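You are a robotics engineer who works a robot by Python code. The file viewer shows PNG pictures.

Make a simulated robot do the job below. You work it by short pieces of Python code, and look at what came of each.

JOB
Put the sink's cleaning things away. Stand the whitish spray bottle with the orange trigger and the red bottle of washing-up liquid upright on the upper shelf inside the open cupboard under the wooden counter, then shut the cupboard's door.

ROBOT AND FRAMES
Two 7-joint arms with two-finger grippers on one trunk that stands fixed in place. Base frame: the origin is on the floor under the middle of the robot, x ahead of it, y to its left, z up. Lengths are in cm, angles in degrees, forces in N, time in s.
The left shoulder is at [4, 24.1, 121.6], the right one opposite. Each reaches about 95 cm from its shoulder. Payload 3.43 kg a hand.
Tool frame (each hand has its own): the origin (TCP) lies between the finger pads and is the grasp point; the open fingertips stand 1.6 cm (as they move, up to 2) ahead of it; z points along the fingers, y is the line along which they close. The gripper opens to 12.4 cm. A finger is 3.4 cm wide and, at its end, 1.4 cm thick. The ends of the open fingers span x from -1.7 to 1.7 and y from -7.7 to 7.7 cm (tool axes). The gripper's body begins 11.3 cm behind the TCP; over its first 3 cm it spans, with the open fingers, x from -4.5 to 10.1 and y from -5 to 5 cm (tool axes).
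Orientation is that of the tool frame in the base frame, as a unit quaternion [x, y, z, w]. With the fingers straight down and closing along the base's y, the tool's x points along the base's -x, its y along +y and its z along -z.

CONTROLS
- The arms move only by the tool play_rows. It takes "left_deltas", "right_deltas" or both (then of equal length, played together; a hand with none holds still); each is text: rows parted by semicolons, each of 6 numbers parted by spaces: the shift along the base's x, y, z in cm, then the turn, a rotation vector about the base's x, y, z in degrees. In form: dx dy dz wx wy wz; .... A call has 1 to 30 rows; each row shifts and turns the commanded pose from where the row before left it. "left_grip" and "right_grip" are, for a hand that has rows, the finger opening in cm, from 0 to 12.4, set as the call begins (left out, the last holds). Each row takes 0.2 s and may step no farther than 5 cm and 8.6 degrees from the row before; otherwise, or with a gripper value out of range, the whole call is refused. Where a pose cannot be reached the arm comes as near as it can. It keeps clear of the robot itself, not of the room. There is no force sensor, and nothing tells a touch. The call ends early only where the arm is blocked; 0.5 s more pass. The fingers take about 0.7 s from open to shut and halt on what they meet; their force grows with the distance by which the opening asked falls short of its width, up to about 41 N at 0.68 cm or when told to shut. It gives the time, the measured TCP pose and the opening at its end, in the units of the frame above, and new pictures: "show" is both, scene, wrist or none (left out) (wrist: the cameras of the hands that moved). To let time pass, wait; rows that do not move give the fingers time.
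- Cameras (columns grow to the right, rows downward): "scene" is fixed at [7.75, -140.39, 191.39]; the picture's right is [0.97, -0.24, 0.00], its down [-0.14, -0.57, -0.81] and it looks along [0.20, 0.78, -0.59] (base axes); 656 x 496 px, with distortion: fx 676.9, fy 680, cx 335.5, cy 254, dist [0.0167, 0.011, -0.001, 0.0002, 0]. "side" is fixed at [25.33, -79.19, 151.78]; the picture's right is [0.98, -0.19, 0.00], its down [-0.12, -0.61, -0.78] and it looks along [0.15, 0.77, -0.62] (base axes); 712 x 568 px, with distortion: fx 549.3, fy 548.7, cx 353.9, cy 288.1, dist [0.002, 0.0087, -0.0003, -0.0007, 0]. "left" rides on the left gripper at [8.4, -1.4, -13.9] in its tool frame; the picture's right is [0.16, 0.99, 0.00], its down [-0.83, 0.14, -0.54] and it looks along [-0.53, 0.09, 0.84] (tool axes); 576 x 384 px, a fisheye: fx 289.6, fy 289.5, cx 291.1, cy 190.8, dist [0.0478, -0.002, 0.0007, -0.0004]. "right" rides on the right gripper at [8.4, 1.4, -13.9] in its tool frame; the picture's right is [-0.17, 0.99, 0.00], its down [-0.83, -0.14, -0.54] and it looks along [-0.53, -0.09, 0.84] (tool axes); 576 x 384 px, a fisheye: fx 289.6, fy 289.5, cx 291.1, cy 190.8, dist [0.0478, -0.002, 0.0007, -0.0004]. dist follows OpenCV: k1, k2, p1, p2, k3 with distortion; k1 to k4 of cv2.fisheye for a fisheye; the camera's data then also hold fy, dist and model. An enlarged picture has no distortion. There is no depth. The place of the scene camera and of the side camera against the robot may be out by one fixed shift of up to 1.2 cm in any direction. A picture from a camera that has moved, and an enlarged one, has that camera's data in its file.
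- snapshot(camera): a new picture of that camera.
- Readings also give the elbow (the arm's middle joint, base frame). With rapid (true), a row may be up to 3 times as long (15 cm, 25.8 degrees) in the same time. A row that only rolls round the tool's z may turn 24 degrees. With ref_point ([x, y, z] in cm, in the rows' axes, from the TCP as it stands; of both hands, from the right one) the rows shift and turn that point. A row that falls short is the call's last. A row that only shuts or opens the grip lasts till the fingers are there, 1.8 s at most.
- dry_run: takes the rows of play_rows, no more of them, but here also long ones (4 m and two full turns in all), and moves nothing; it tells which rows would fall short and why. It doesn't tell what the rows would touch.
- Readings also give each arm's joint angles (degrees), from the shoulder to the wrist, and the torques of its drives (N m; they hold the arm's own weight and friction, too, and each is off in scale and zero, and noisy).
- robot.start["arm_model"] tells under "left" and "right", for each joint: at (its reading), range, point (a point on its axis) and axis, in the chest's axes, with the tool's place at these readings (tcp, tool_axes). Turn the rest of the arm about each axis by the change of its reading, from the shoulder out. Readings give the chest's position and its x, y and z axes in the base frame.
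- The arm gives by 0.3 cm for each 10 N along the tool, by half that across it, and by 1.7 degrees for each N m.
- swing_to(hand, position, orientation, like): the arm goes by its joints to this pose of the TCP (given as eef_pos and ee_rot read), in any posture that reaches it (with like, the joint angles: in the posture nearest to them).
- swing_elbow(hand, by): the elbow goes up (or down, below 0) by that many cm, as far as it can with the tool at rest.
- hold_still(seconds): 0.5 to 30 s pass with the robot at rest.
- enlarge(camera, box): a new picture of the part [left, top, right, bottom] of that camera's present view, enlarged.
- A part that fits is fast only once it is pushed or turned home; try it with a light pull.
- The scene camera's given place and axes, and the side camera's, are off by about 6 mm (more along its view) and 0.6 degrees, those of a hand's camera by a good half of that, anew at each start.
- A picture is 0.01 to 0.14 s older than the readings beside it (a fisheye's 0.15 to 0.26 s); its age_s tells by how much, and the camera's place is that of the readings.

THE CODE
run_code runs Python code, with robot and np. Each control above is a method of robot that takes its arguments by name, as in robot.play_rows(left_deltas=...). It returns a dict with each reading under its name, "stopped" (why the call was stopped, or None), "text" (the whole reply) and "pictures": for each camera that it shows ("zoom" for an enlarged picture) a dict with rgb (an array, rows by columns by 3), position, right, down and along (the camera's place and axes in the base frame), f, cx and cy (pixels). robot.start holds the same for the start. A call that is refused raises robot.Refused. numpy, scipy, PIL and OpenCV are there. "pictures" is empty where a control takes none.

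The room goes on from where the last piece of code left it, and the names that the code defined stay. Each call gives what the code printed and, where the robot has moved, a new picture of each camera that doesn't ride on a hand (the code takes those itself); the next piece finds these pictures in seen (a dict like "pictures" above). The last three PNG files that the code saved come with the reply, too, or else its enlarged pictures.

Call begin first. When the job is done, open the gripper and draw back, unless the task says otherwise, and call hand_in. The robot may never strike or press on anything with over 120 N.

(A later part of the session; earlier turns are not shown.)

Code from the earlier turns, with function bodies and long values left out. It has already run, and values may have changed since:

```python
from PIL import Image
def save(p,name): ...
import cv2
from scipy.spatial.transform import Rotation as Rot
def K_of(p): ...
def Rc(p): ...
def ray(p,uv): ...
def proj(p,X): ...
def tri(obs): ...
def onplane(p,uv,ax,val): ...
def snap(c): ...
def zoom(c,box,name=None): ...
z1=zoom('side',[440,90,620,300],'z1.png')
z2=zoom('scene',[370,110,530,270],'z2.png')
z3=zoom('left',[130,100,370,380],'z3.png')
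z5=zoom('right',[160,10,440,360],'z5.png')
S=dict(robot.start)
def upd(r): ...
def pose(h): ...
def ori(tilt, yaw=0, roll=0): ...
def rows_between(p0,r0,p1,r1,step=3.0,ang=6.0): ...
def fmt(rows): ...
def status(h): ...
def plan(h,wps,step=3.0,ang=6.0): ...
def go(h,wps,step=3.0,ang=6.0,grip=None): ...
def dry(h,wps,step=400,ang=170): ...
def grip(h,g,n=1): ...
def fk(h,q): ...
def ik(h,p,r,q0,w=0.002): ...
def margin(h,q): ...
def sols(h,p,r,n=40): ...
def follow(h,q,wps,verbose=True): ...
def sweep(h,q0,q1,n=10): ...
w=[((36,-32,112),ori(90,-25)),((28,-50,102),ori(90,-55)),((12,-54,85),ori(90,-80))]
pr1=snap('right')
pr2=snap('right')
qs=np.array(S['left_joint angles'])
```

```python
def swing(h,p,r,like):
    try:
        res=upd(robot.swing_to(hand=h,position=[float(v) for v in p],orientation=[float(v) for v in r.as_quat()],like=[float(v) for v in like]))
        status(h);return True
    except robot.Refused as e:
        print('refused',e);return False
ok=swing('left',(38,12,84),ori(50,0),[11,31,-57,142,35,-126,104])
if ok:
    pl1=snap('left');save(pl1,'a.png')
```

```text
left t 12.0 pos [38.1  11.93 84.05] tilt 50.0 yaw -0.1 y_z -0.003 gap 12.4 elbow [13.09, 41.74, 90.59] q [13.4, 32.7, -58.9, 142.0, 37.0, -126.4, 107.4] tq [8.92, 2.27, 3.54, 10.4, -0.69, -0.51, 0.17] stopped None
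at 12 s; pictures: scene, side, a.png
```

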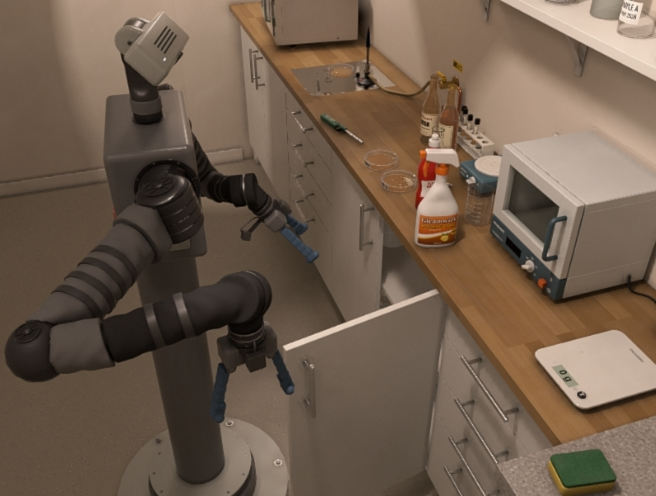

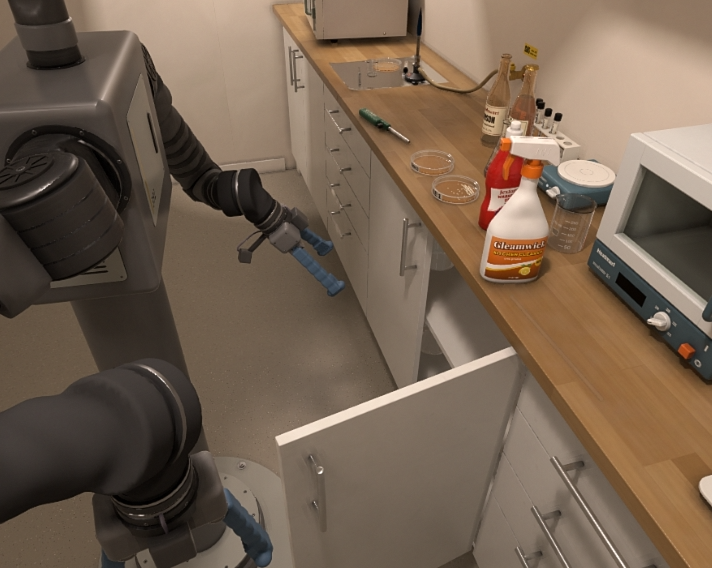

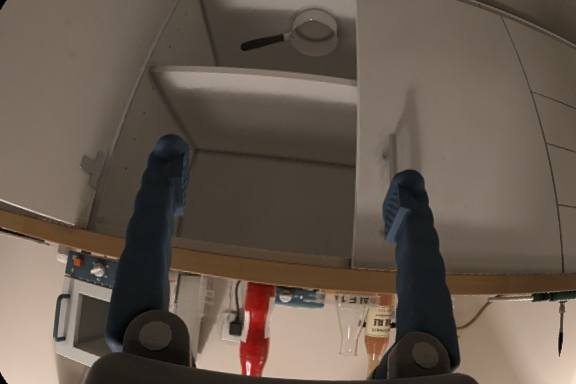

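```python
def virt(p,yaw=0,tilt=0,f=400,W=800,H=640,name=None,gain=1.0,at=None):
    if at is not None:
        d=np.array(at,float)-p['position'];yaw=np.degrees(np.arctan2(d[1],d[0]));tilt=np.degrees(np.arctan2(-d[2],np.hypot(d[0],d[1])))
    R=(Rot.from_euler('z',yaw,degrees=True)*Rot.from_euler('y',tilt,degrees=True)).as_matrix()
    al,ri,dn=R[:,0],-R[:,1],-R[:,2]
    u,v=np.meshgrid(np.arange(W),np.arange(H))
    D=al+((u-W/2)/f)[...,None]*ri+((v-H/2)/f)[...,None]*dn
    if p.get('model')=='radial':
        uv=proj(p,p['position']+D.reshape(-1,3)*50)
    else: uv=proj(p,p['position']+D.reshape(-1,3)*50)
    uv=uv.reshape(H,W,2).astype(np.float32)
    img=cv2.remap(np.asarray(p['rgb']).astype(np.uint8),uv[...,0],uv[...,1],cv2.INTER_CUBIC)
    img=np.clip(img*gain,0,255).astype(np.uint8) if gain!=1 else img
    q=dict(rgb=img,position=np.array(p['position']),right=ri,down=dn,along=al,f=f,cx=W/2,cy=H/2)
    if name: save(q,name)
    return q
v1=virt(pl1,0,20,400,name='a.png',gain=1.5)
go('left',[((45,12,70),ori(35,0))])
pl2=snap('left');v2=virt(pl2,0,10,400,name='b.png',gain=1.5)
go('left',[((47,-3,66),ori(35,10))])
pl3=snap('left');v3=virt(pl3,10,10,400,name='c.png',gain=1.5)
```

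```text
left t 13.7 pos [44.95 11.97 70.07] tilt 35.0 yaw -0.1 y_z 0.001 gap 12.4 elbow [14.98, 42.76, 91.81] q [19.0, 35.5, -77.8, 111.7, -4.8, -86.3, 113.5] tq [11.22, 3.66, 3.77, 10.79, -1.01, -0.52, 0.14] stopped None
left t 15.4 pos [46.87 -2.95 65.92] tilt 34.7 yaw 10.1 y_z 0.004 gap 12.4 elbow [15.91, 24.28, 86.67] q [18.1, 5.2, -75.4, 82.9, -8.2, -95.4, 119.9] tq [12.76, -6.25, 3.16, 11.63, -0.97, -0.58, 0.08] stopped None
at 15 s; pictures: scene, side, a.png, b.png, c.png
```

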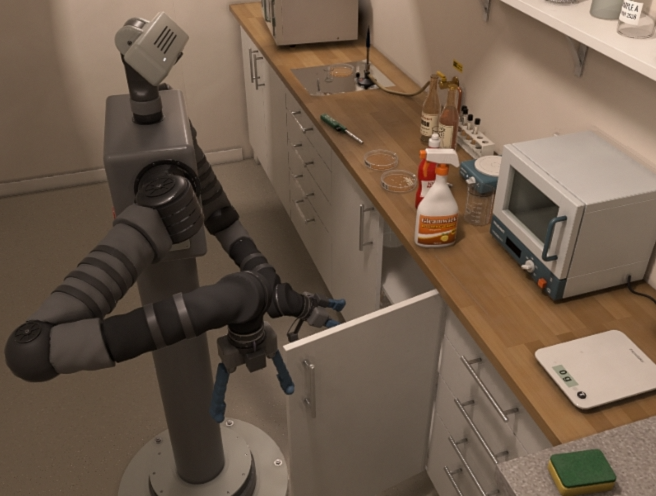

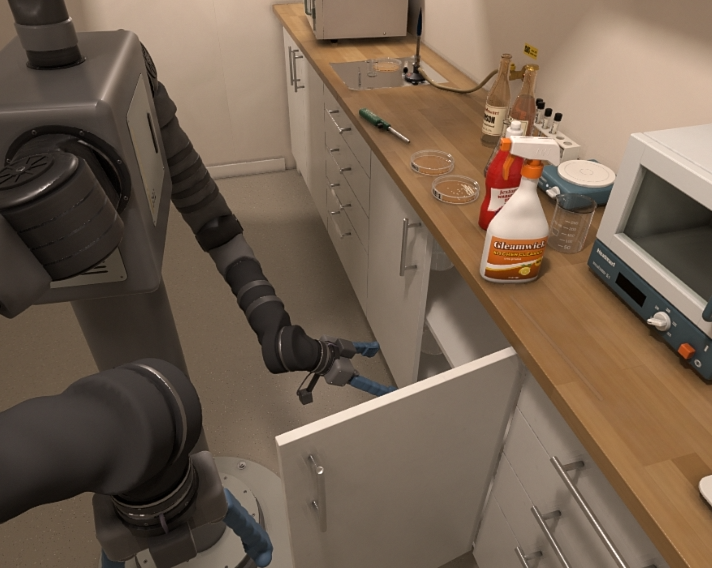

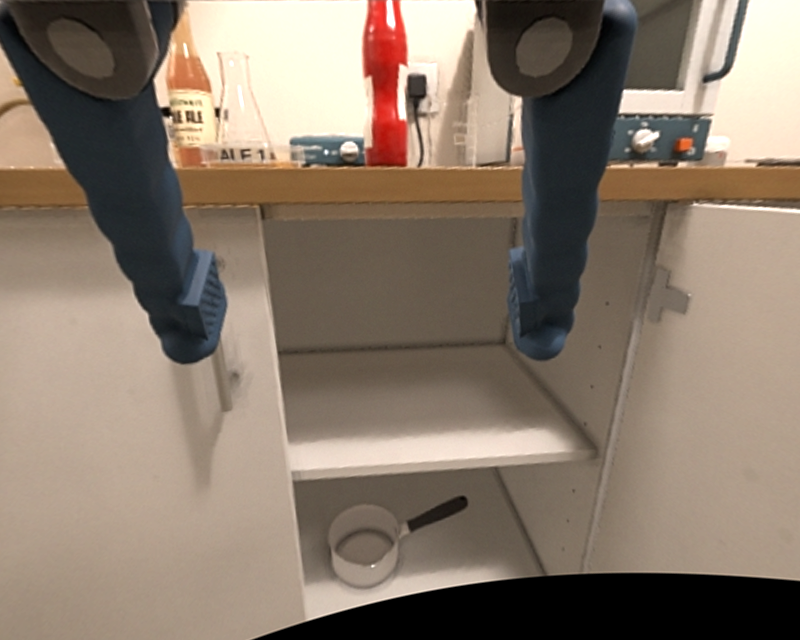

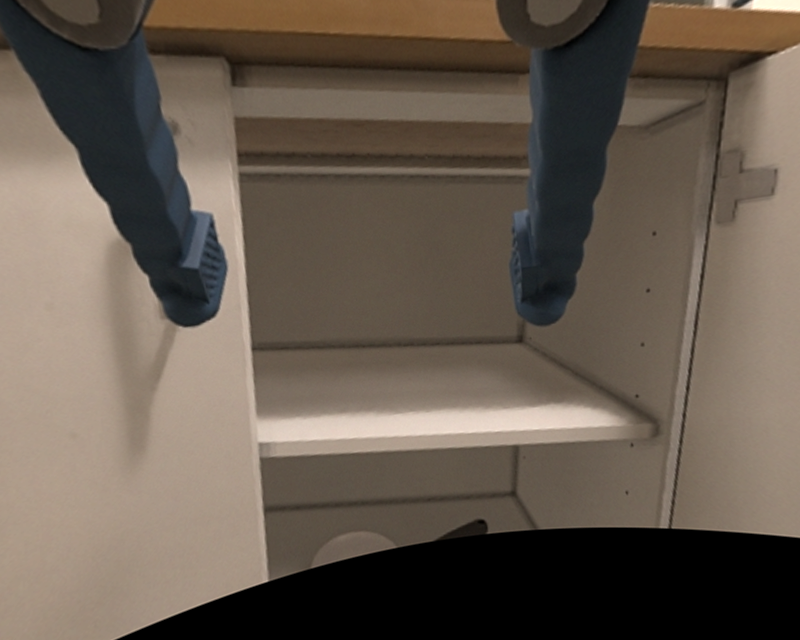

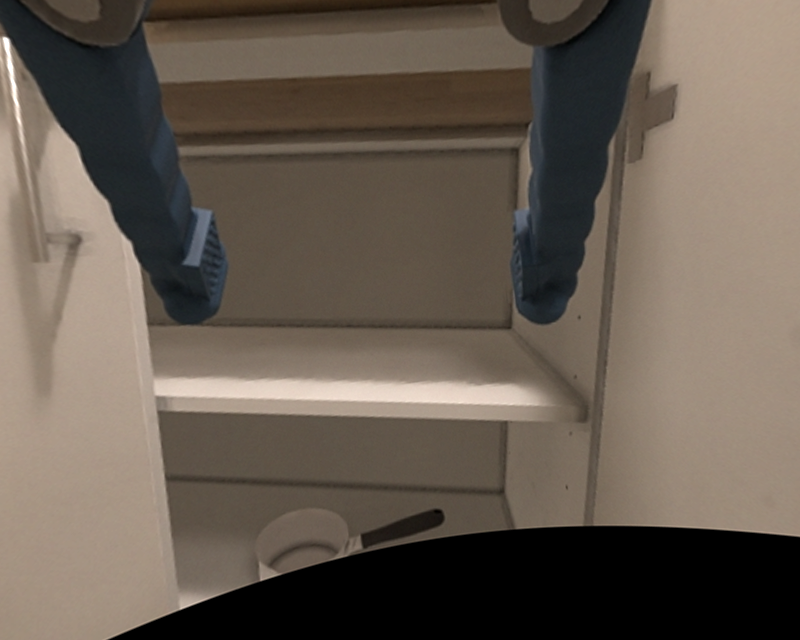

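```python
print('shelf front right top',tri([(v1,(596,450)),(v2,(657,423)),(v3,(587,406))]))
print('shelf back right',tri([(v1,(505,344)),(v2,(523,342)),(v3,(511,329))]))
print('hinge plate top',tri([(v1,(657,266)),(v2,(741,150)),(v3,(648,73))]))
print('pan handle hole',tri([(v1,(462,499)),(v2,(481,523)),(v3,(438,513))]))
print('n door top corner',tri([(v1,(258,206)),(v2,(225,57))]))
print('n handle bottom',tri([(v1,(226,408)),(v3,(41,260))]))
print('door hinge top',tri([(v1,(668,204)),(v2,(728,74))]))
# horizontal lines: intersect planes from two or three views
def line(obs):
    A=[];b=[]
    for p,a,c in obs:
        o,d1=ray(p,a);_,d2=ray(p,c);n=np.cross(d1,d2);n/=np.linalg.norm(n);A.append(n);b.append(n@o)
    A=np.array(A);b=np.array(b);out=[]
    for y in(-15,5,22):
        s=np.linalg.lstsq(A[:,[0,2]],b-A[:,1]*y,rcond=None)[0];out.append([round(s[0],1),y,round(s[1],1)])
    return np.array(out).tolist()
print('shelf edge',line([(v1,(295,471),(590,450)),(v2,(262,443),(650,424)),(v3,(160,397),(580,406))]))
print('rail lower front edge',line([(v1,(275,219),(500,217)),(v2,(240,86),(520,94)),(v3,(170,41),(490,25))]))
print('counter lower edge',line([(v1,(270,204),(500,202)),(v2,(200,28),(480,39))]))
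for p,a in[(v1,(300,167)),(v1,(500,166))]:
    for x in (61,63): print(onplane(p,a,0,x))
print(pl1['position'],pl2['position'],pl3['position'])
```

```text
shelf front right top (array([ 70.98, -18.42,  51.75]), [0.34, 0.23, 0.23])
shelf back right (array([109.45, -14.8 ,  51.91]), [0.49, 0.49, 0.32])
hinge plate top (array([ 66.55, -19.25,  79.71]), [0.93, 0.63, 0.35])
pan handle hole (array([88.63, -2.93, 25.76]), [0.47, 0.4, 0.21])
n door top corner (array([63.84, 24.47, 86.36]), [0.03, 0.03])
n handle bottom (array([59.91, 29.05, 65.8 ]), [0.11, 0.11])
door hinge top (array([ 66.9 , -18.16,  86.33]), [0.07, 0.07])
shelf edge [[70.6, -15.0, 51.8], [68.7, 5.0, 51.6], [67.1, 22.0, 51.5]]
rail lower front edge [[69.0, -15.0, 84.9], [67.4, 5.0, 84.9], [66.0, 22.0, 84.9]]
counter lower edge [[63.6, -15.0, 86.9], [62.0, 5.0, 86.8], [60.6, 22.0, 86.8]]
[61.   19.36 89.92]
[63.   19.83 89.96]
[61.    1.49 90.01]
[63.    1.02 90.04]
[22.72 10.42 89.3 ] [28.7  10.45 71.21] [31.37 -7.1  66.75]
at 15 s; pictures: none, as the robot has not moved
```

```python
w=[((47,5,70),ori(30,0)),((52,10,103),ori(28,-5))]
dry('left',w)
go('left',w)
pl4=snap('left');v4=virt(pl4,-10,0,560,name='a.png',gain=1.1)
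w=[((52,0,103),ori(28,-12))]
go('left',w)
pl5=snap('left');v5=virt(pl5,-5,0,560,name='b.png',gain=1.1)
```

```text
every row is in reach
left t 19.0 pos [ 52.2    9.99 102.96] tilt 28.2 yaw -5.0 y_z -0.005 gap 12.4 elbow [25.09, 38.81, 95.36] q [35.4, 27.1, -49.4, 139.6, 41.2, -123.1, 94.7] tq [16.56, 1.67, 5.26, 7.41, -0.89, -0.37, 0.12] stopped None
left t 20.4 pos [5.190e+01 7.000e-02 1.029e+02] tilt 28.2 yaw -11.8 y_z 0.003 gap 12.4 elbow [28.47, 31.65, 95.11] q [39.7, 15.6, -57.0, 132.6, 38.4, -122.9, 92.7] tq [17.54, -1.22, 5.32, 7.8, -0.8, -0.23, 0.07] stopped None
at 20 s; pictures: scene, side, a.png, b.png
```

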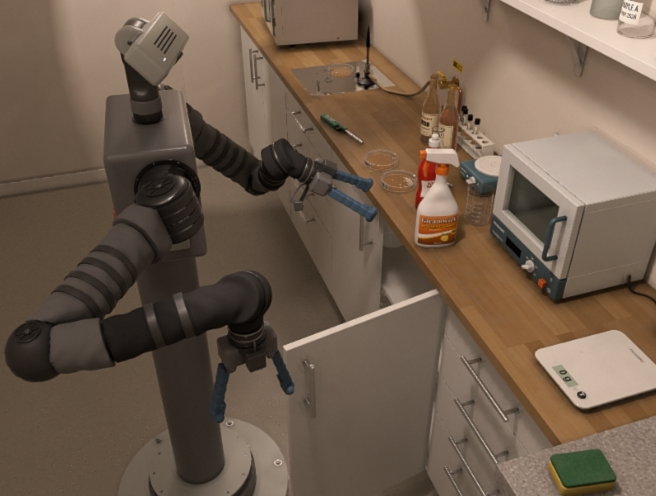

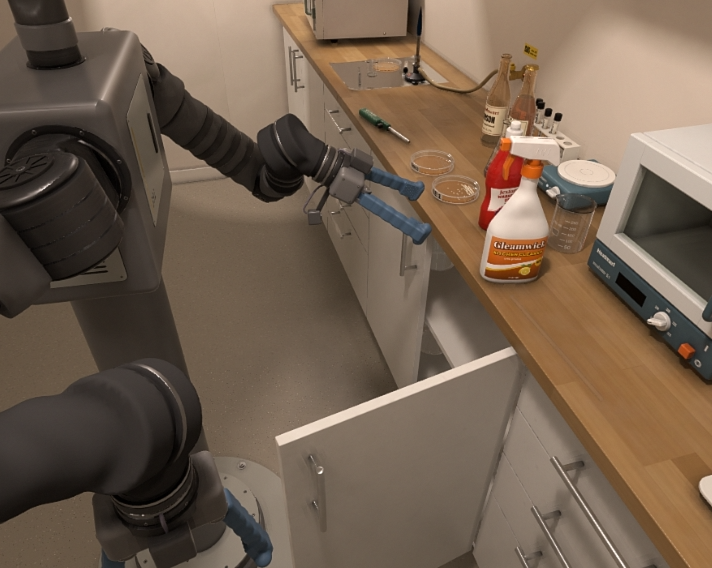

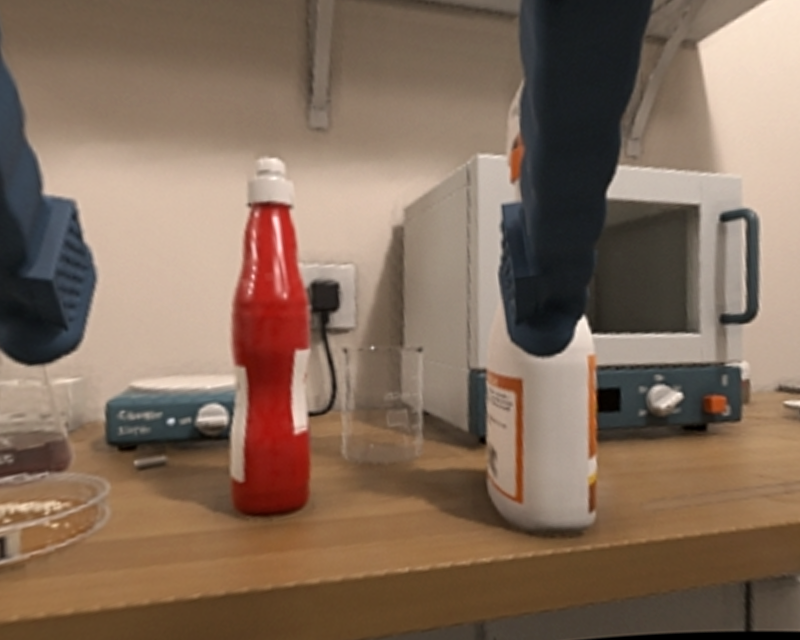

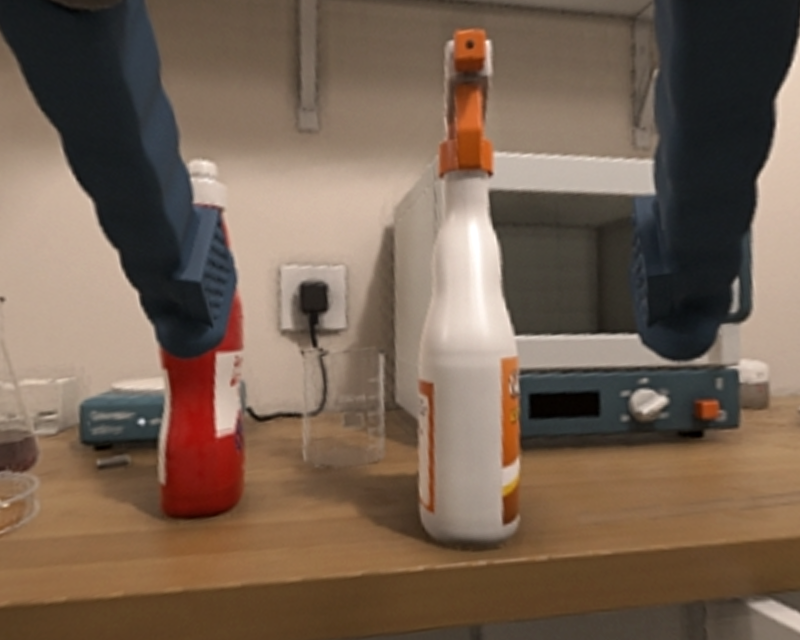

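```python
print(pl4['position'],pl5['position'])
print('red cap top',tri([(v4,(270,158)),(v5,(201,161))]),tri([(v4,(270,158)),(v5,(201,161)),(z3,(283,503)),(z1,(317,89))]))
print('nozzle hole',tri([(v5,(470,45)),(z5,(406,498))]),tri([(v5,(470,45)),(z1,(278,148))]))
print('collar centre',tri([(v5,(467,157)),(z1,(362,218))]),tri([(v5,(467,157)),(z5,(388,487))]))
print('trigger tip',tri([(v5,(469,169)),(z1,(290,244))]),tri([(v5,(469,169)),(z5,(391,457))]))
# side profile on the plane y=-5
for n,uv in dict(nozzle=(277,148),headtopF=(305,127),headtopB=(420,132),headback=(442,200),collarL=(333,215),collarR=(391,218),collarBot=(358,242),neckL=(333,250),neckR=(377,255),shL=(243,375),shR=(405,365),botL=(221,495),botR=(381,505),trig=(290,244)).items():
    print(n,onplane(z1,uv,1,-5.3))
for n,uv in dict(nozzle=(233,140),headtopF=(254,122),headback=(358,172),collarL=(282,187),collarR=(325,190),neckL=(283,212),neckR=(319,215),shL=(225,315),shR=(354,310),botL=(217,412),botR=(344,416),trig=(248,210)).items():
    print(n,onplane(z2,uv,1,-5.3))
print('front')
for n,uv in dict(top=(470,30),cL=(440,157),cR=(494,157),cbot=(467,173),nL=(445,190),nR=(490,190),bL=(418,400),bR=(520,400),u1=(433,260),u2=(501,260),sh=(468,355)).items():
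    print(n,onplane(v5,uv,0,69))
print('spray foot',onplane(v5,(470,546),2,90),onplane(v4,(555,535),2,90))
print('red foot',onplane(v5,(198,518),2,90),onplane(v4,(270,515),2,90))
for n,uv in dict(top=(270,158),cL=(247,192),cR=(294,192),nL=(248,215),nR=(292,215),s1=(241,270),s2=(300,270),bL=(232,320),bR=(309,320),b2=(233,350),b3=(310,350),wL=(234,410),wR=(306,410),fL=(231,480),fR=(311,480)).items():
    print(n,onplane(v4,uv,0,73.3))
```

```text
[ 35.9    9.91 102.07] [ 35.95   2.02 102.15]
red cap top (array([ 74.18,  11.96, 112.8 ]), [0.07, 0.07]) (array([ 73.25,  12.04, 112.62]), [0.13, 0.35, 0.3, 0.27])
nozzle hole (array([ 63.8 ,  -4.13, 115.97]), [0.17, 0.17]) (array([ 63.23,  -3.73, 115.98]), [0.25, 0.25])
collar centre (array([ 68.7 ,  -4.82, 111.84]), [0.03, 0.03]) (array([ 68.62,  -4.96, 111.75]), [0.15, 0.15])
trigger tip (array([ 64.8 ,  -4.09, 110.11]), [0.07, 0.07]) (array([ 65.19,  -4.27, 110.13]), [0.06, 0.06])
nozzle [ 62.24  -5.3  116.99]
headtopF [ 63.71  -5.3  118.11]
headtopB [ 70.84  -5.3  117.25]
headback [ 73.3   -5.3  112.84]
collarL [ 66.51  -5.3  112.5 ]
collarR [ 70.27  -5.3  111.96]
collarBot [ 68.48  -5.3  110.57]
neckL [ 66.97  -5.3  110.19]
neckR [ 69.92  -5.3  109.57]
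shL [ 62.63  -5.3  101.97]
shR [ 73.64  -5.3  101.43]
botL [62.59 -5.3  92.63]
botR [74.54 -5.3  90.12]
trig [ 64.14  -5.3  110.86]
nozzle [ 62.49  -5.3  114.72]
headtopF [ 64.06  -5.3  116.04]
headback [ 73.11  -5.3  110.55]
collarL [ 66.86  -5.3  110.07]
collarR [ 70.5   -5.3  109.31]
neckL [ 67.16  -5.3  107.81]
neckR [ 70.23  -5.3  107.11]
shL [63.04 -5.3  98.92]
shR [74.26 -5.3  97.65]
botL [63.06 -5.3  89.4 ]
botR [74.57 -5.3  87.  ]
trig [ 64.21  -5.3  108.4 ]
front
top [ 69.    -5.08 119.52]
cL [ 69.    -3.27 111.87]
cR [ 69.    -6.54 111.95]
cbot [ 69.    -4.9  110.95]
nL [ 69.    -3.57 109.91]
nR [ 69.    -6.3  109.96]
bL [69.   -1.94 97.4 ]
bR [69.   -8.14 97.32]
u1 [ 69.    -2.84 105.72]
u2 [ 69.    -6.97 105.76]
sh [ 69.    -4.96 100.05]
spray foot [65.61 -4.35 90.  ] [65.35 -4.12 90.  ]
red foot [71.26 11.37 90.  ] [71.43 11.82 90.  ]
top [ 73.3   11.92 112.62]
cL [ 73.3   13.37 110.35]
cR [ 73.3   10.38 110.47]
nL [ 73.3   13.3  108.87]
nR [ 73.3   10.51 108.96]
s1 [ 73.3   13.74 105.3 ]
s2 [ 73.3    9.99 105.36]
bL [ 73.3   14.3  102.07]
bR [ 73.3    9.41 102.07]
b2 [ 73.3   14.24 100.14]
b3 [ 73.3    9.34 100.09]
wL [73.3  14.18 96.27]
wR [73.3   9.6  96.14]
fL [73.3  14.37 91.77]
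fR [73.3   9.28 91.52]
at 20 s; pictures: none, as the robot has not moved
```

```python
from PIL import ImageDraw
za=zoom('side',[230,90,450,260])
zb=zoom('scene',[235,120,395,240])
def overlay(p,h,name):
    im=Image.fromarray(np.asarray(p['rgb']).astype(np.uint8));d=ImageDraw.Draw(im)
    t,r=pose(h);R=r.as_matrix()
    for s in (0,5,10,15,20,24.5):
        c=t-R[:,2]*s;u=proj(p,c)[0];d.ellipse([u[0]-2,u[1]-2,u[0]+2,u[1]+2],fill='yellow')
    c=t-R[:,2]*24.5;u=proj(p,c)[0];dist=(c-p['position'])@p['along']
    for rad in (5,7.5):
        k=p['f']*rad/dist;d.ellipse([u[0]-k,u[1]-k,u[0]+k,u[1]+k],outline='lime')
    im.save(name)
overlay(za,'left','a.png');overlay(zb,'left','b.png')
```

```text
at 20 s; pictures: a.png, b.png
```

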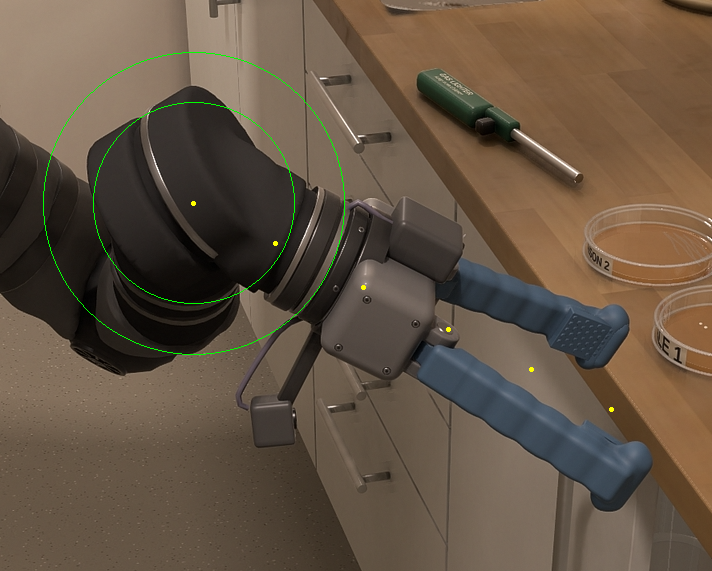

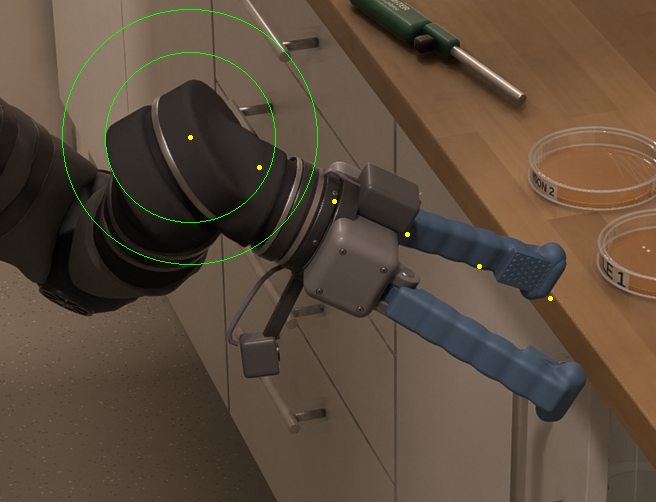

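```python
RS=ori(20,-10)
w=[((58,-3.05,109.4),RS),((68.9,-4.95,109.4),RS),((68.9,-4.95,112),RS),((53,-3,112),RS),((53,3,73.2),RS),((77,3,73.2),RS),((77,3,70.9),RS)]
dry('left',w)
follow('left',S['left_joint angles'],w)
go('left',w[:1],grip=9)
pl6=snap('left');v6=virt(pl6,-10,-5,560,name='a.png',gain=1.1)
```

```text
every row is in reach
[ 58.  -3. 109.] [  49.   11.  -58.  123.   32. -116.   91.] err 0.00 margin 14 elbow [33. 29. 99.] wrist [ 35.   1. 118.]
[ 69.  -5. 109.] [ 59.  10. -60. 101.  29. -95.  85.] err 0.00 margin 28 elbow [ 36.  28. 104.] wrist [ 46.  -1. 118.]
[ 69.  -5. 112.] [ 61.   9. -58. 102.  32. -98.  84.] err 0.00 margin 32 elbow [ 37.  27. 105.] wrist [ 46.  -1. 120.]
[ 53  -3 112] [  45.    5.  -55.  131.   36. -131.   93.] err 0.00 margin 13 elbow [32. 25. 97.] wrist [ 30.   1. 120.]
[53.  3. 73.] [ 33.  26. -90.  98. -18. -78. 120.] err 0.00 margin 13 elbow [23. 38. 93.] wrist [30.  7. 82.]
[77.  3. 73.] [ 52.   8. -92.  48. -21. -41. 123.] err 0.00 margin 31 elbow [33. 26. 99.] wrist [54.  7. 82.]
[77.  3. 71.] [ 51.   4. -93.  40. -28. -38. 130.] err 0.00 margin 27 elbow [33. 24. 98.] wrist [54.  7. 79.]
left t 21.8 pos [ 58.02  -2.98 109.53] tilt 20.0 yaw -10.1 y_z -0.001 gap 8.99 elbow [32.85, 28.54, 99.48] q [49.6, 11.3, -57.6, 122.7, 32.8, -115.8, 91.1] tq [19.75, -2.49, 6.05, 7.47, -0.98, -0.21, 0.2] stopped None
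at 22 s; pictures: scene, side, a.png
```

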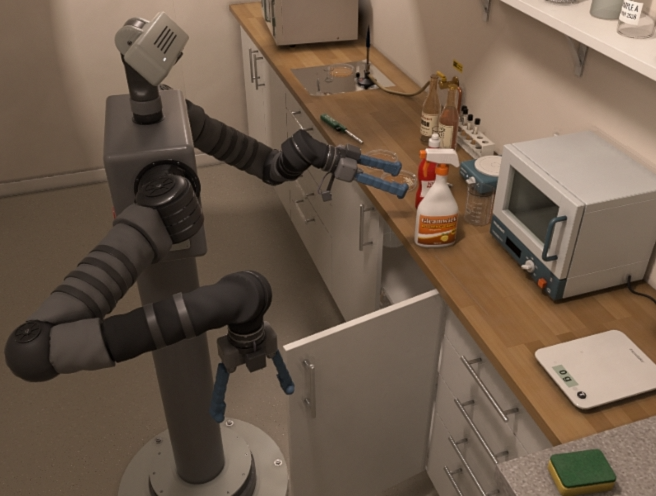

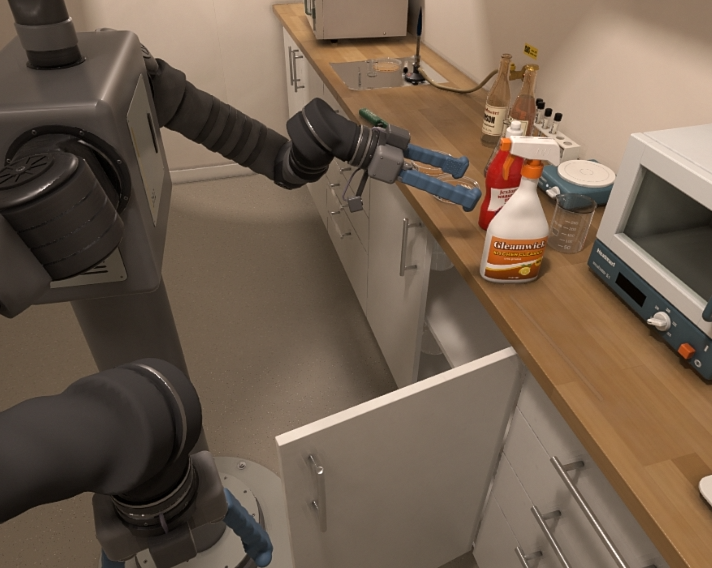

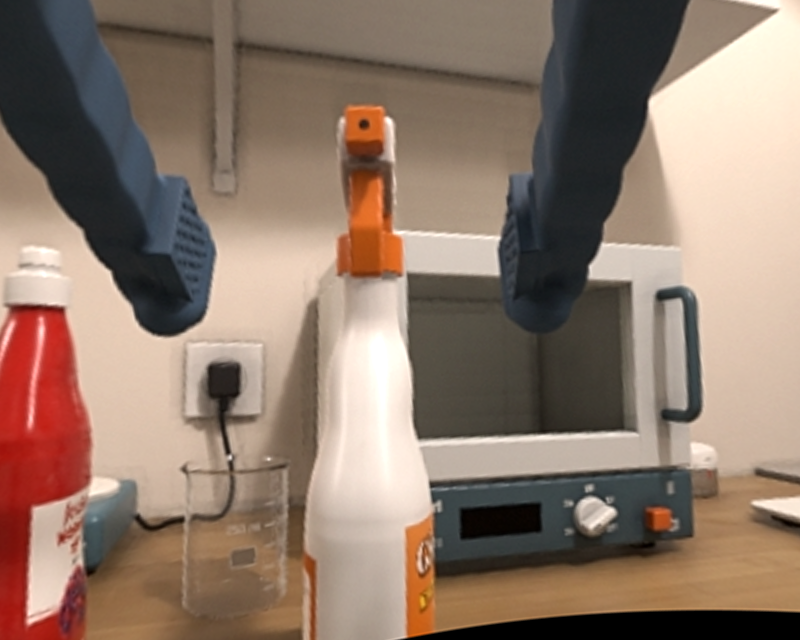

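```python
print(tri([(v6,(370,256)),(z1,(362,218))]),tri([(v6,(371,277)),(z1,(357,241))]))
go('left',[((68.8,-4.8,109.4),RS)],step=1.5)
pl7=snap('left');v7=virt(pl7,-10,0,560,name='a.png',gain=1.1)
zb=zoom('side',[440,110,600,290],'b.png')
zc=zoom('scene',[370,130,490,250],'c.png')
```

```text
(array([ 68.7 ,  -4.8 , 111.86]), [0.0, 0.0]) (array([ 68.55,  -4.93, 110.65]), [0.19, 0.19])
left t 23.9 pos [ 68.82  -4.96 109.24] tilt 20.0 yaw -10.2 y_z -0.003 gap 8.99 elbow [36.33, 28.04, 104.51] q [59.1, 10.3, -59.7, 101.3, 29.2, -94.3, 84.7] tq [24.33, -1.61, 7.45, 7.69, -1.06, -0.11, 0.1] stopped None
at 24 s; pictures: scene, side, a.png, b.png, c.png
```

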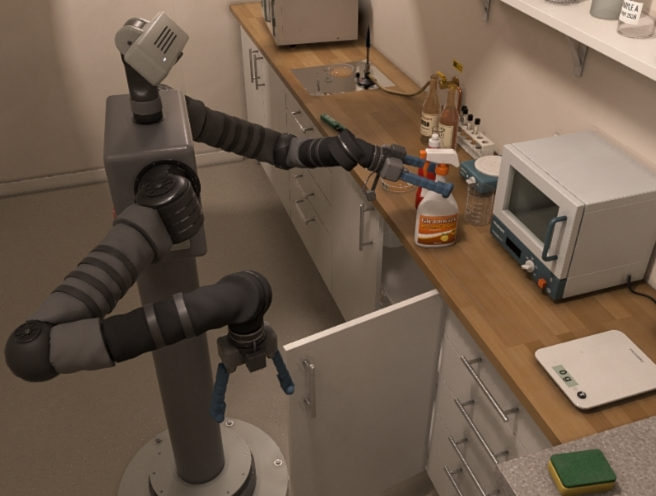

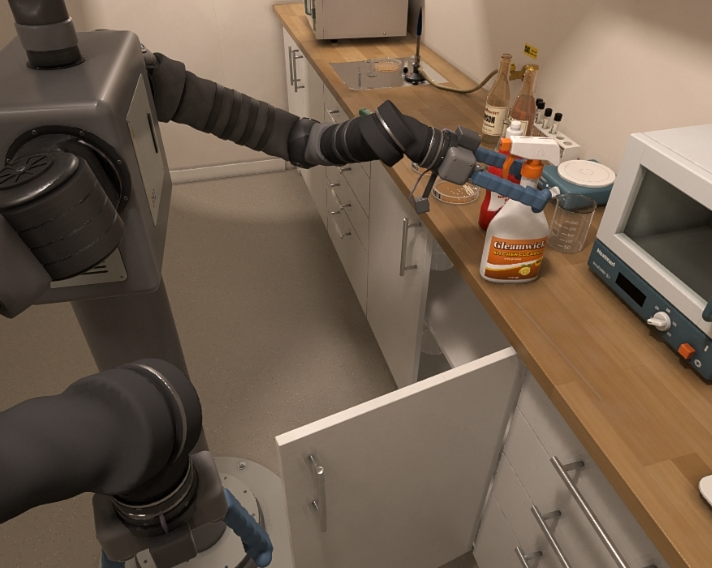

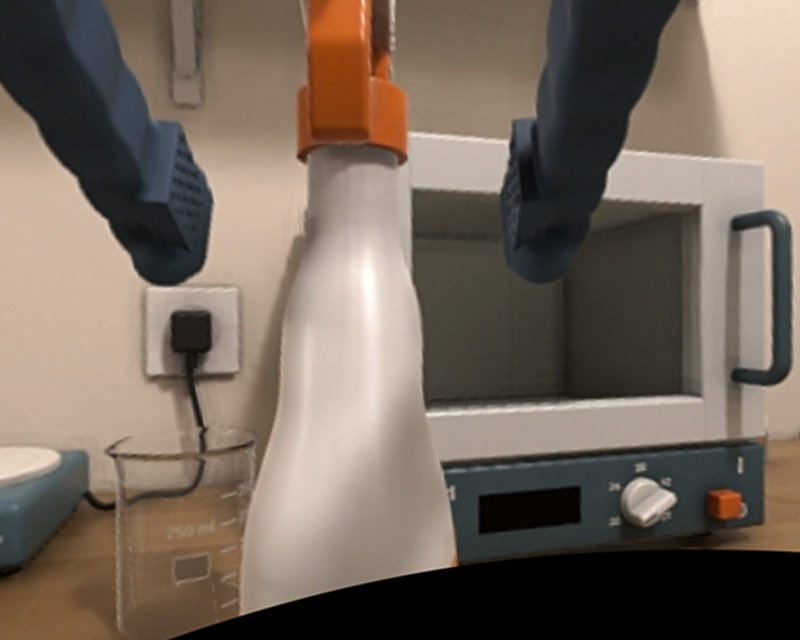

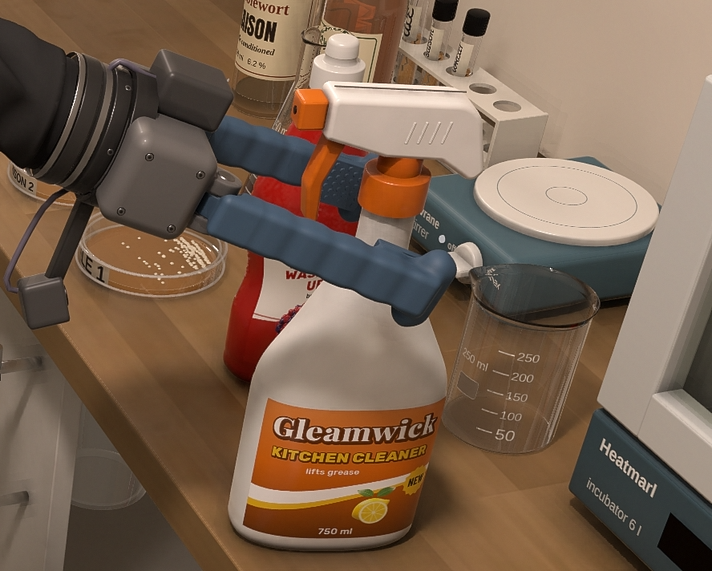

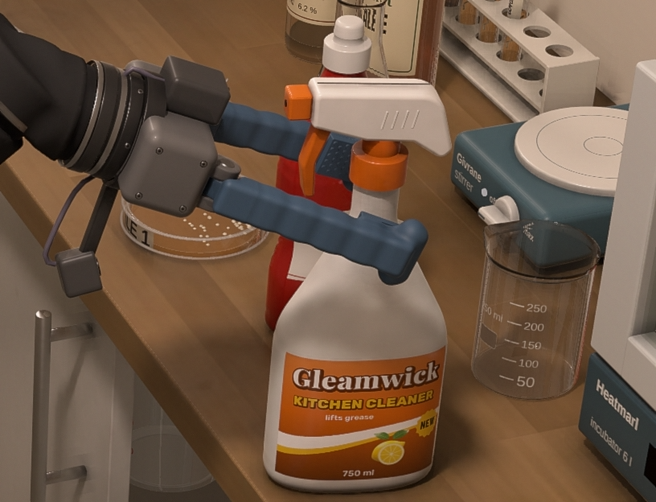

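```python
go('left',[((68.95,-4.85,109.45),RS)],grip=4.6)
grip('left',4.6,2)
pl8=snap('left');v8=virt(pl8,-10,0,560,name='a.png',gain=1.1)
zb=zoom('side',[440,110,600,290],'b.png')
```

```text
left t 24.8 pos [ 69.01  -4.84 109.57] tilt 19.8 yaw -9.5 y_z 0.009 gap 4.58 elbow [36.34, 27.89, 104.24] q [59.4, 10.0, -59.6, 101.0, 29.2, -95.1, 84.6] tq [23.61, -2.03, 7.74, 8.41, -0.9, -0.14, 0.12] stopped None
left t 25.3 pos [ 69.01  -4.84 109.56] tilt 20.0 yaw -9.5 y_z 0.009 gap 4.58 elbow [36.34, 27.89, 104.24] q [59.4, 10.0, -59.6, 101.1, 29.2, -95.1, 84.6] tq [23.83, -2.04, 7.85, 7.84, -0.94, -0.19, 0.12] stopped None
at 25 s; pictures: scene, side, a.png, b.png
```

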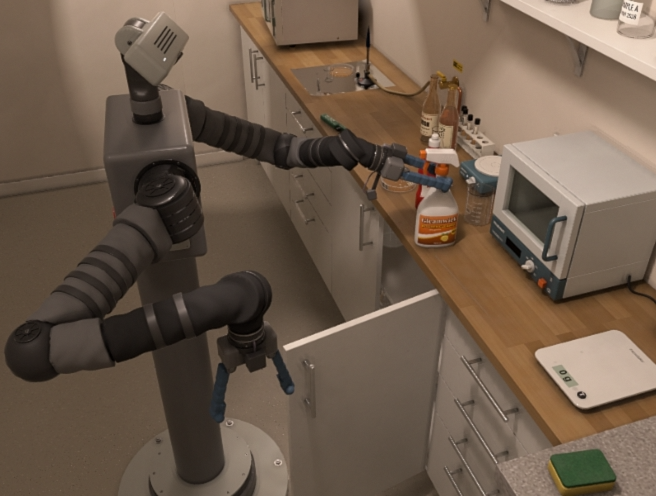

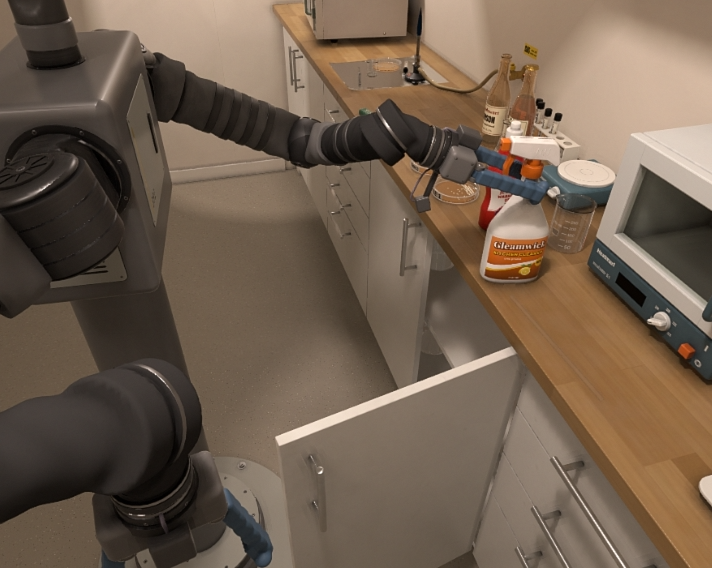

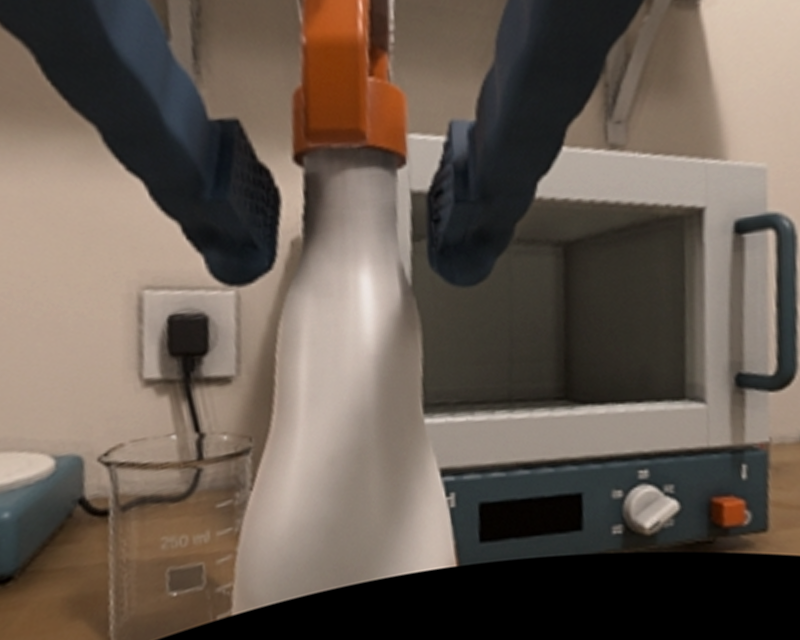

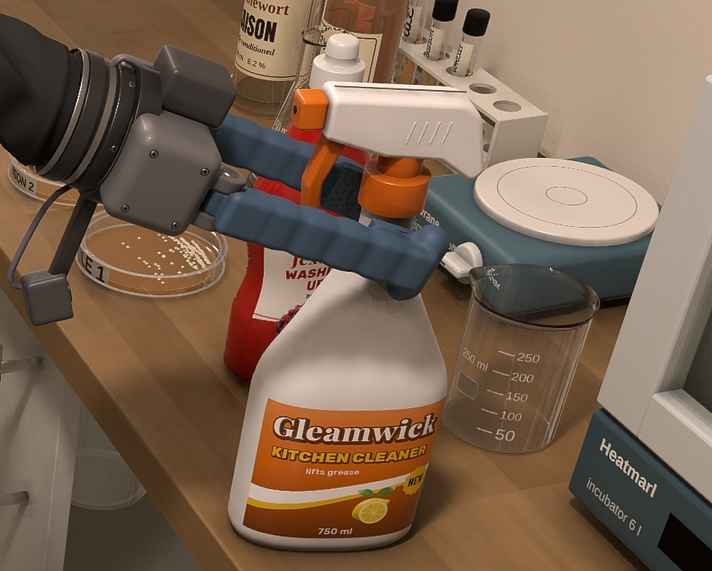

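```python
grip('left',2.0,1)
grip('left',1.5,2)
pl9=snap('left');v9=virt(pl9,-10,0,560,name='a.png',gain=1.1)
zS0=zoom('side',[440,100,600,290])
gS=pose('left')
go('left',[(gS[0]+[0,0,2.5],RS)],step=0.7)
pl10=snap('left');v10=virt(pl10,-10,0,560,name='b.png',gain=1.1)
zb=zoom('side',[440,100,600,290],'c.png')
```

```text
left t 26.6 pos [ 69.02  -4.81 109.55] tilt 20.0 yaw -9.8 y_z 0.004 gap 2.88 elbow [36.19, 27.99, 104.11] q [59.3, 10.1, -59.6, 101.1, 29.2, -94.8, 84.6] tq [23.78, -0.68, 8.05, 8.17, -1.11, -0.35, 0.06] stopped None
left t 27.1 pos [ 69.02  -4.8  109.55] tilt 20.0 yaw -9.7 y_z 0.005 gap 2.88 elbow [36.19, 27.99, 104.11] q [59.3, 10.2, -59.6, 101.1, 29.2, -94.8, 84.6] tq [23.98, -0.65, 8.01, 7.54, -1.11, -0.5, -0.01] stopped None
left t 28.5 pos [ 69.02  -4.78 111.82] tilt 20.1 yaw -9.7 y_z 0.004 gap 2.88 elbow [36.61, 27.4, 105.44] q [61.2, 9.4, -58.0, 101.5, 32.2, -97.5, 84.1] tq [30.52, -2.92, 10.43, 10.07, -2.36, 0.12, 0.06] stopped None
at 28 s; pictures: scene, side, a.png, b.png, c.png
```

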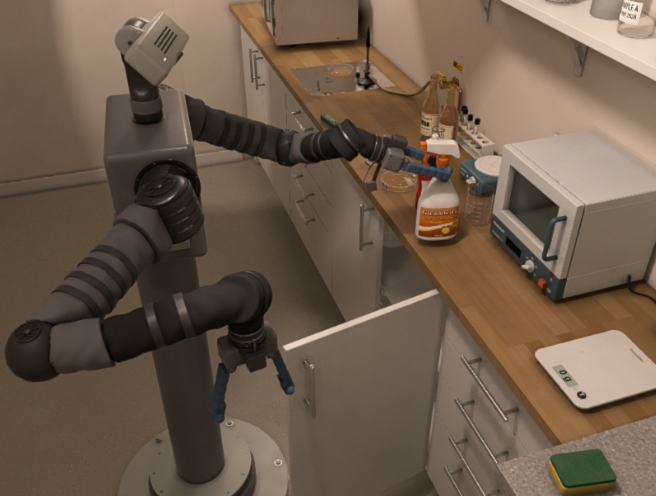

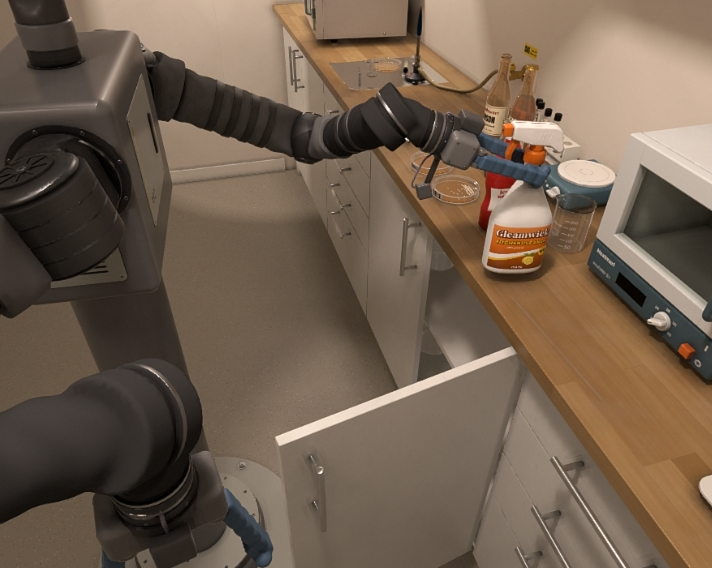

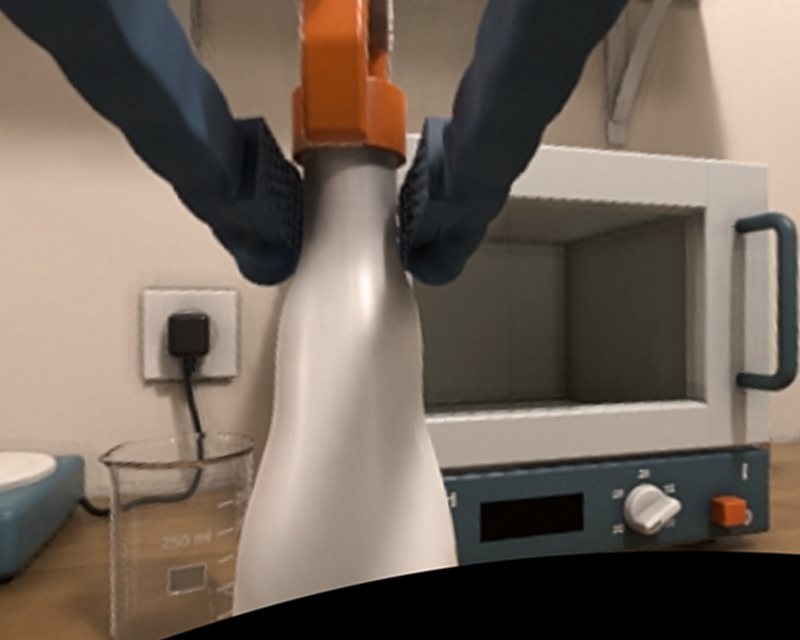

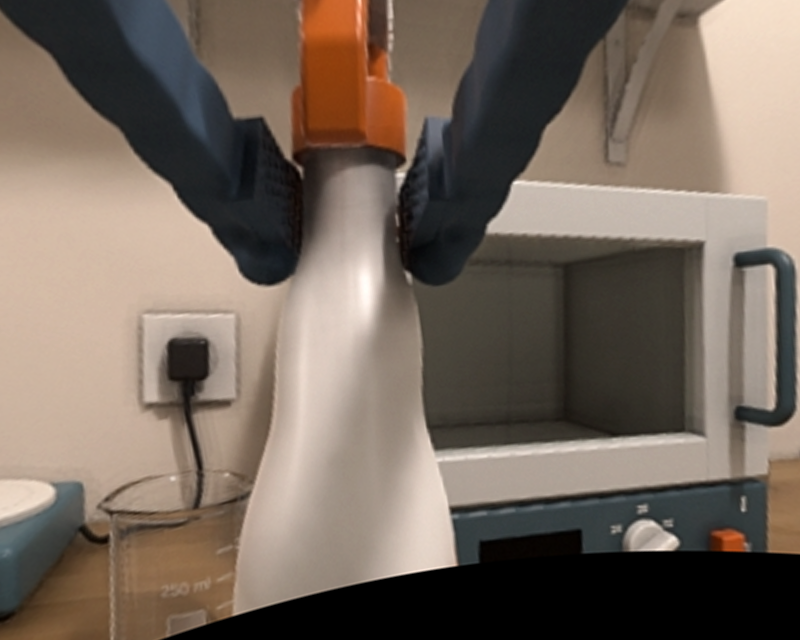

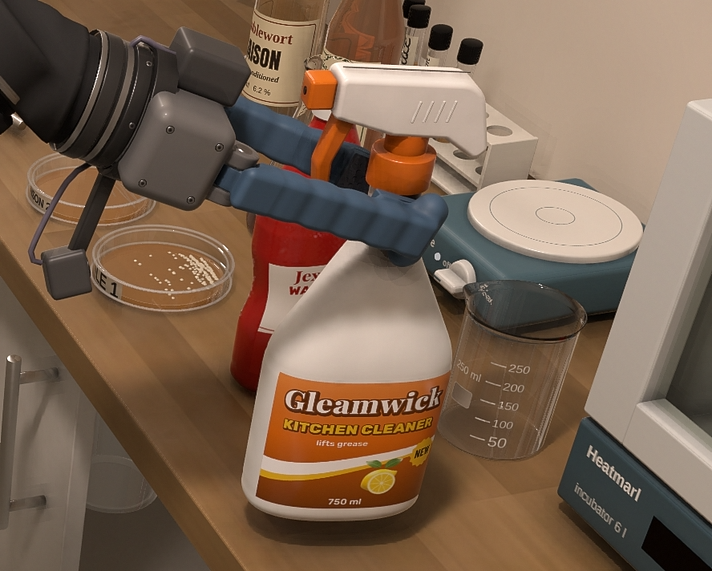

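```python
def smooth(h,p1,r1=None,vmax=2.5,amax=5,grip=None):
    p,r=pose(h);r1=r if r1 is None else r1
    dp=np.array(p1,float)-p;rv=(r1*r.inv()).as_rotvec(degrees=True)
    n=int(max(2,np.ceil(np.linalg.norm(dp)*1.57/vmax),np.ceil(np.linalg.norm(rv)*1.57/amax)))
    s=np.diff((1-np.cos(np.linspace(0,np.pi,n+1)))/2)
    rows=[np.r_[dp*k,rv*k] for k in s]
    for i in range(0,len(rows),30):
        kw={h+'_deltas':fmt(rows[i:i+30])}
        if grip is not None: kw[h+'_grip']=grip
        res=upd(robot.play_rows(**kw))
        if res['stopped']: print('STOPPED',res['text']);break
    status(h);return res
smooth('left',(52,-1,112.3),RS)
smooth('left',(52,3,73.6),RS,vmax=2.5)
pl11=snap('left');v11=virt(pl11,-10,0,400,name='a.png',gain=1.2)
zb=zoom('side',[300,230,520,440],'b.png')
```

```text
left t 31.0 pos [ 51.88  -0.99 112.51] tilt 19.9 yaw -10.1 y_z -0.002 gap 2.88 elbow [31.27, 26.62, 96.87] q [45.2, 7.5, -53.4, 134.7, 40.3, -134.5, 94.4] tq [21.64, -4.04, 6.54, 9.08, -2.03, -0.43, 0.12] stopped None
left t 36.6 pos [52.07  3.   73.46] tilt 19.9 yaw -10.1 y_z -0.002 gap 2.84 elbow [22.1, 38.13, 92.78] q [32.4, 26.9, -89.7, 99.3, -18.3, -78.6, 120.2] tq [19.82, -1.7, 7.93, 12.52, -2.68, -1.35, 0.12] stopped None
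at 37 s; pictures: scene, side, a.png, b.png
```

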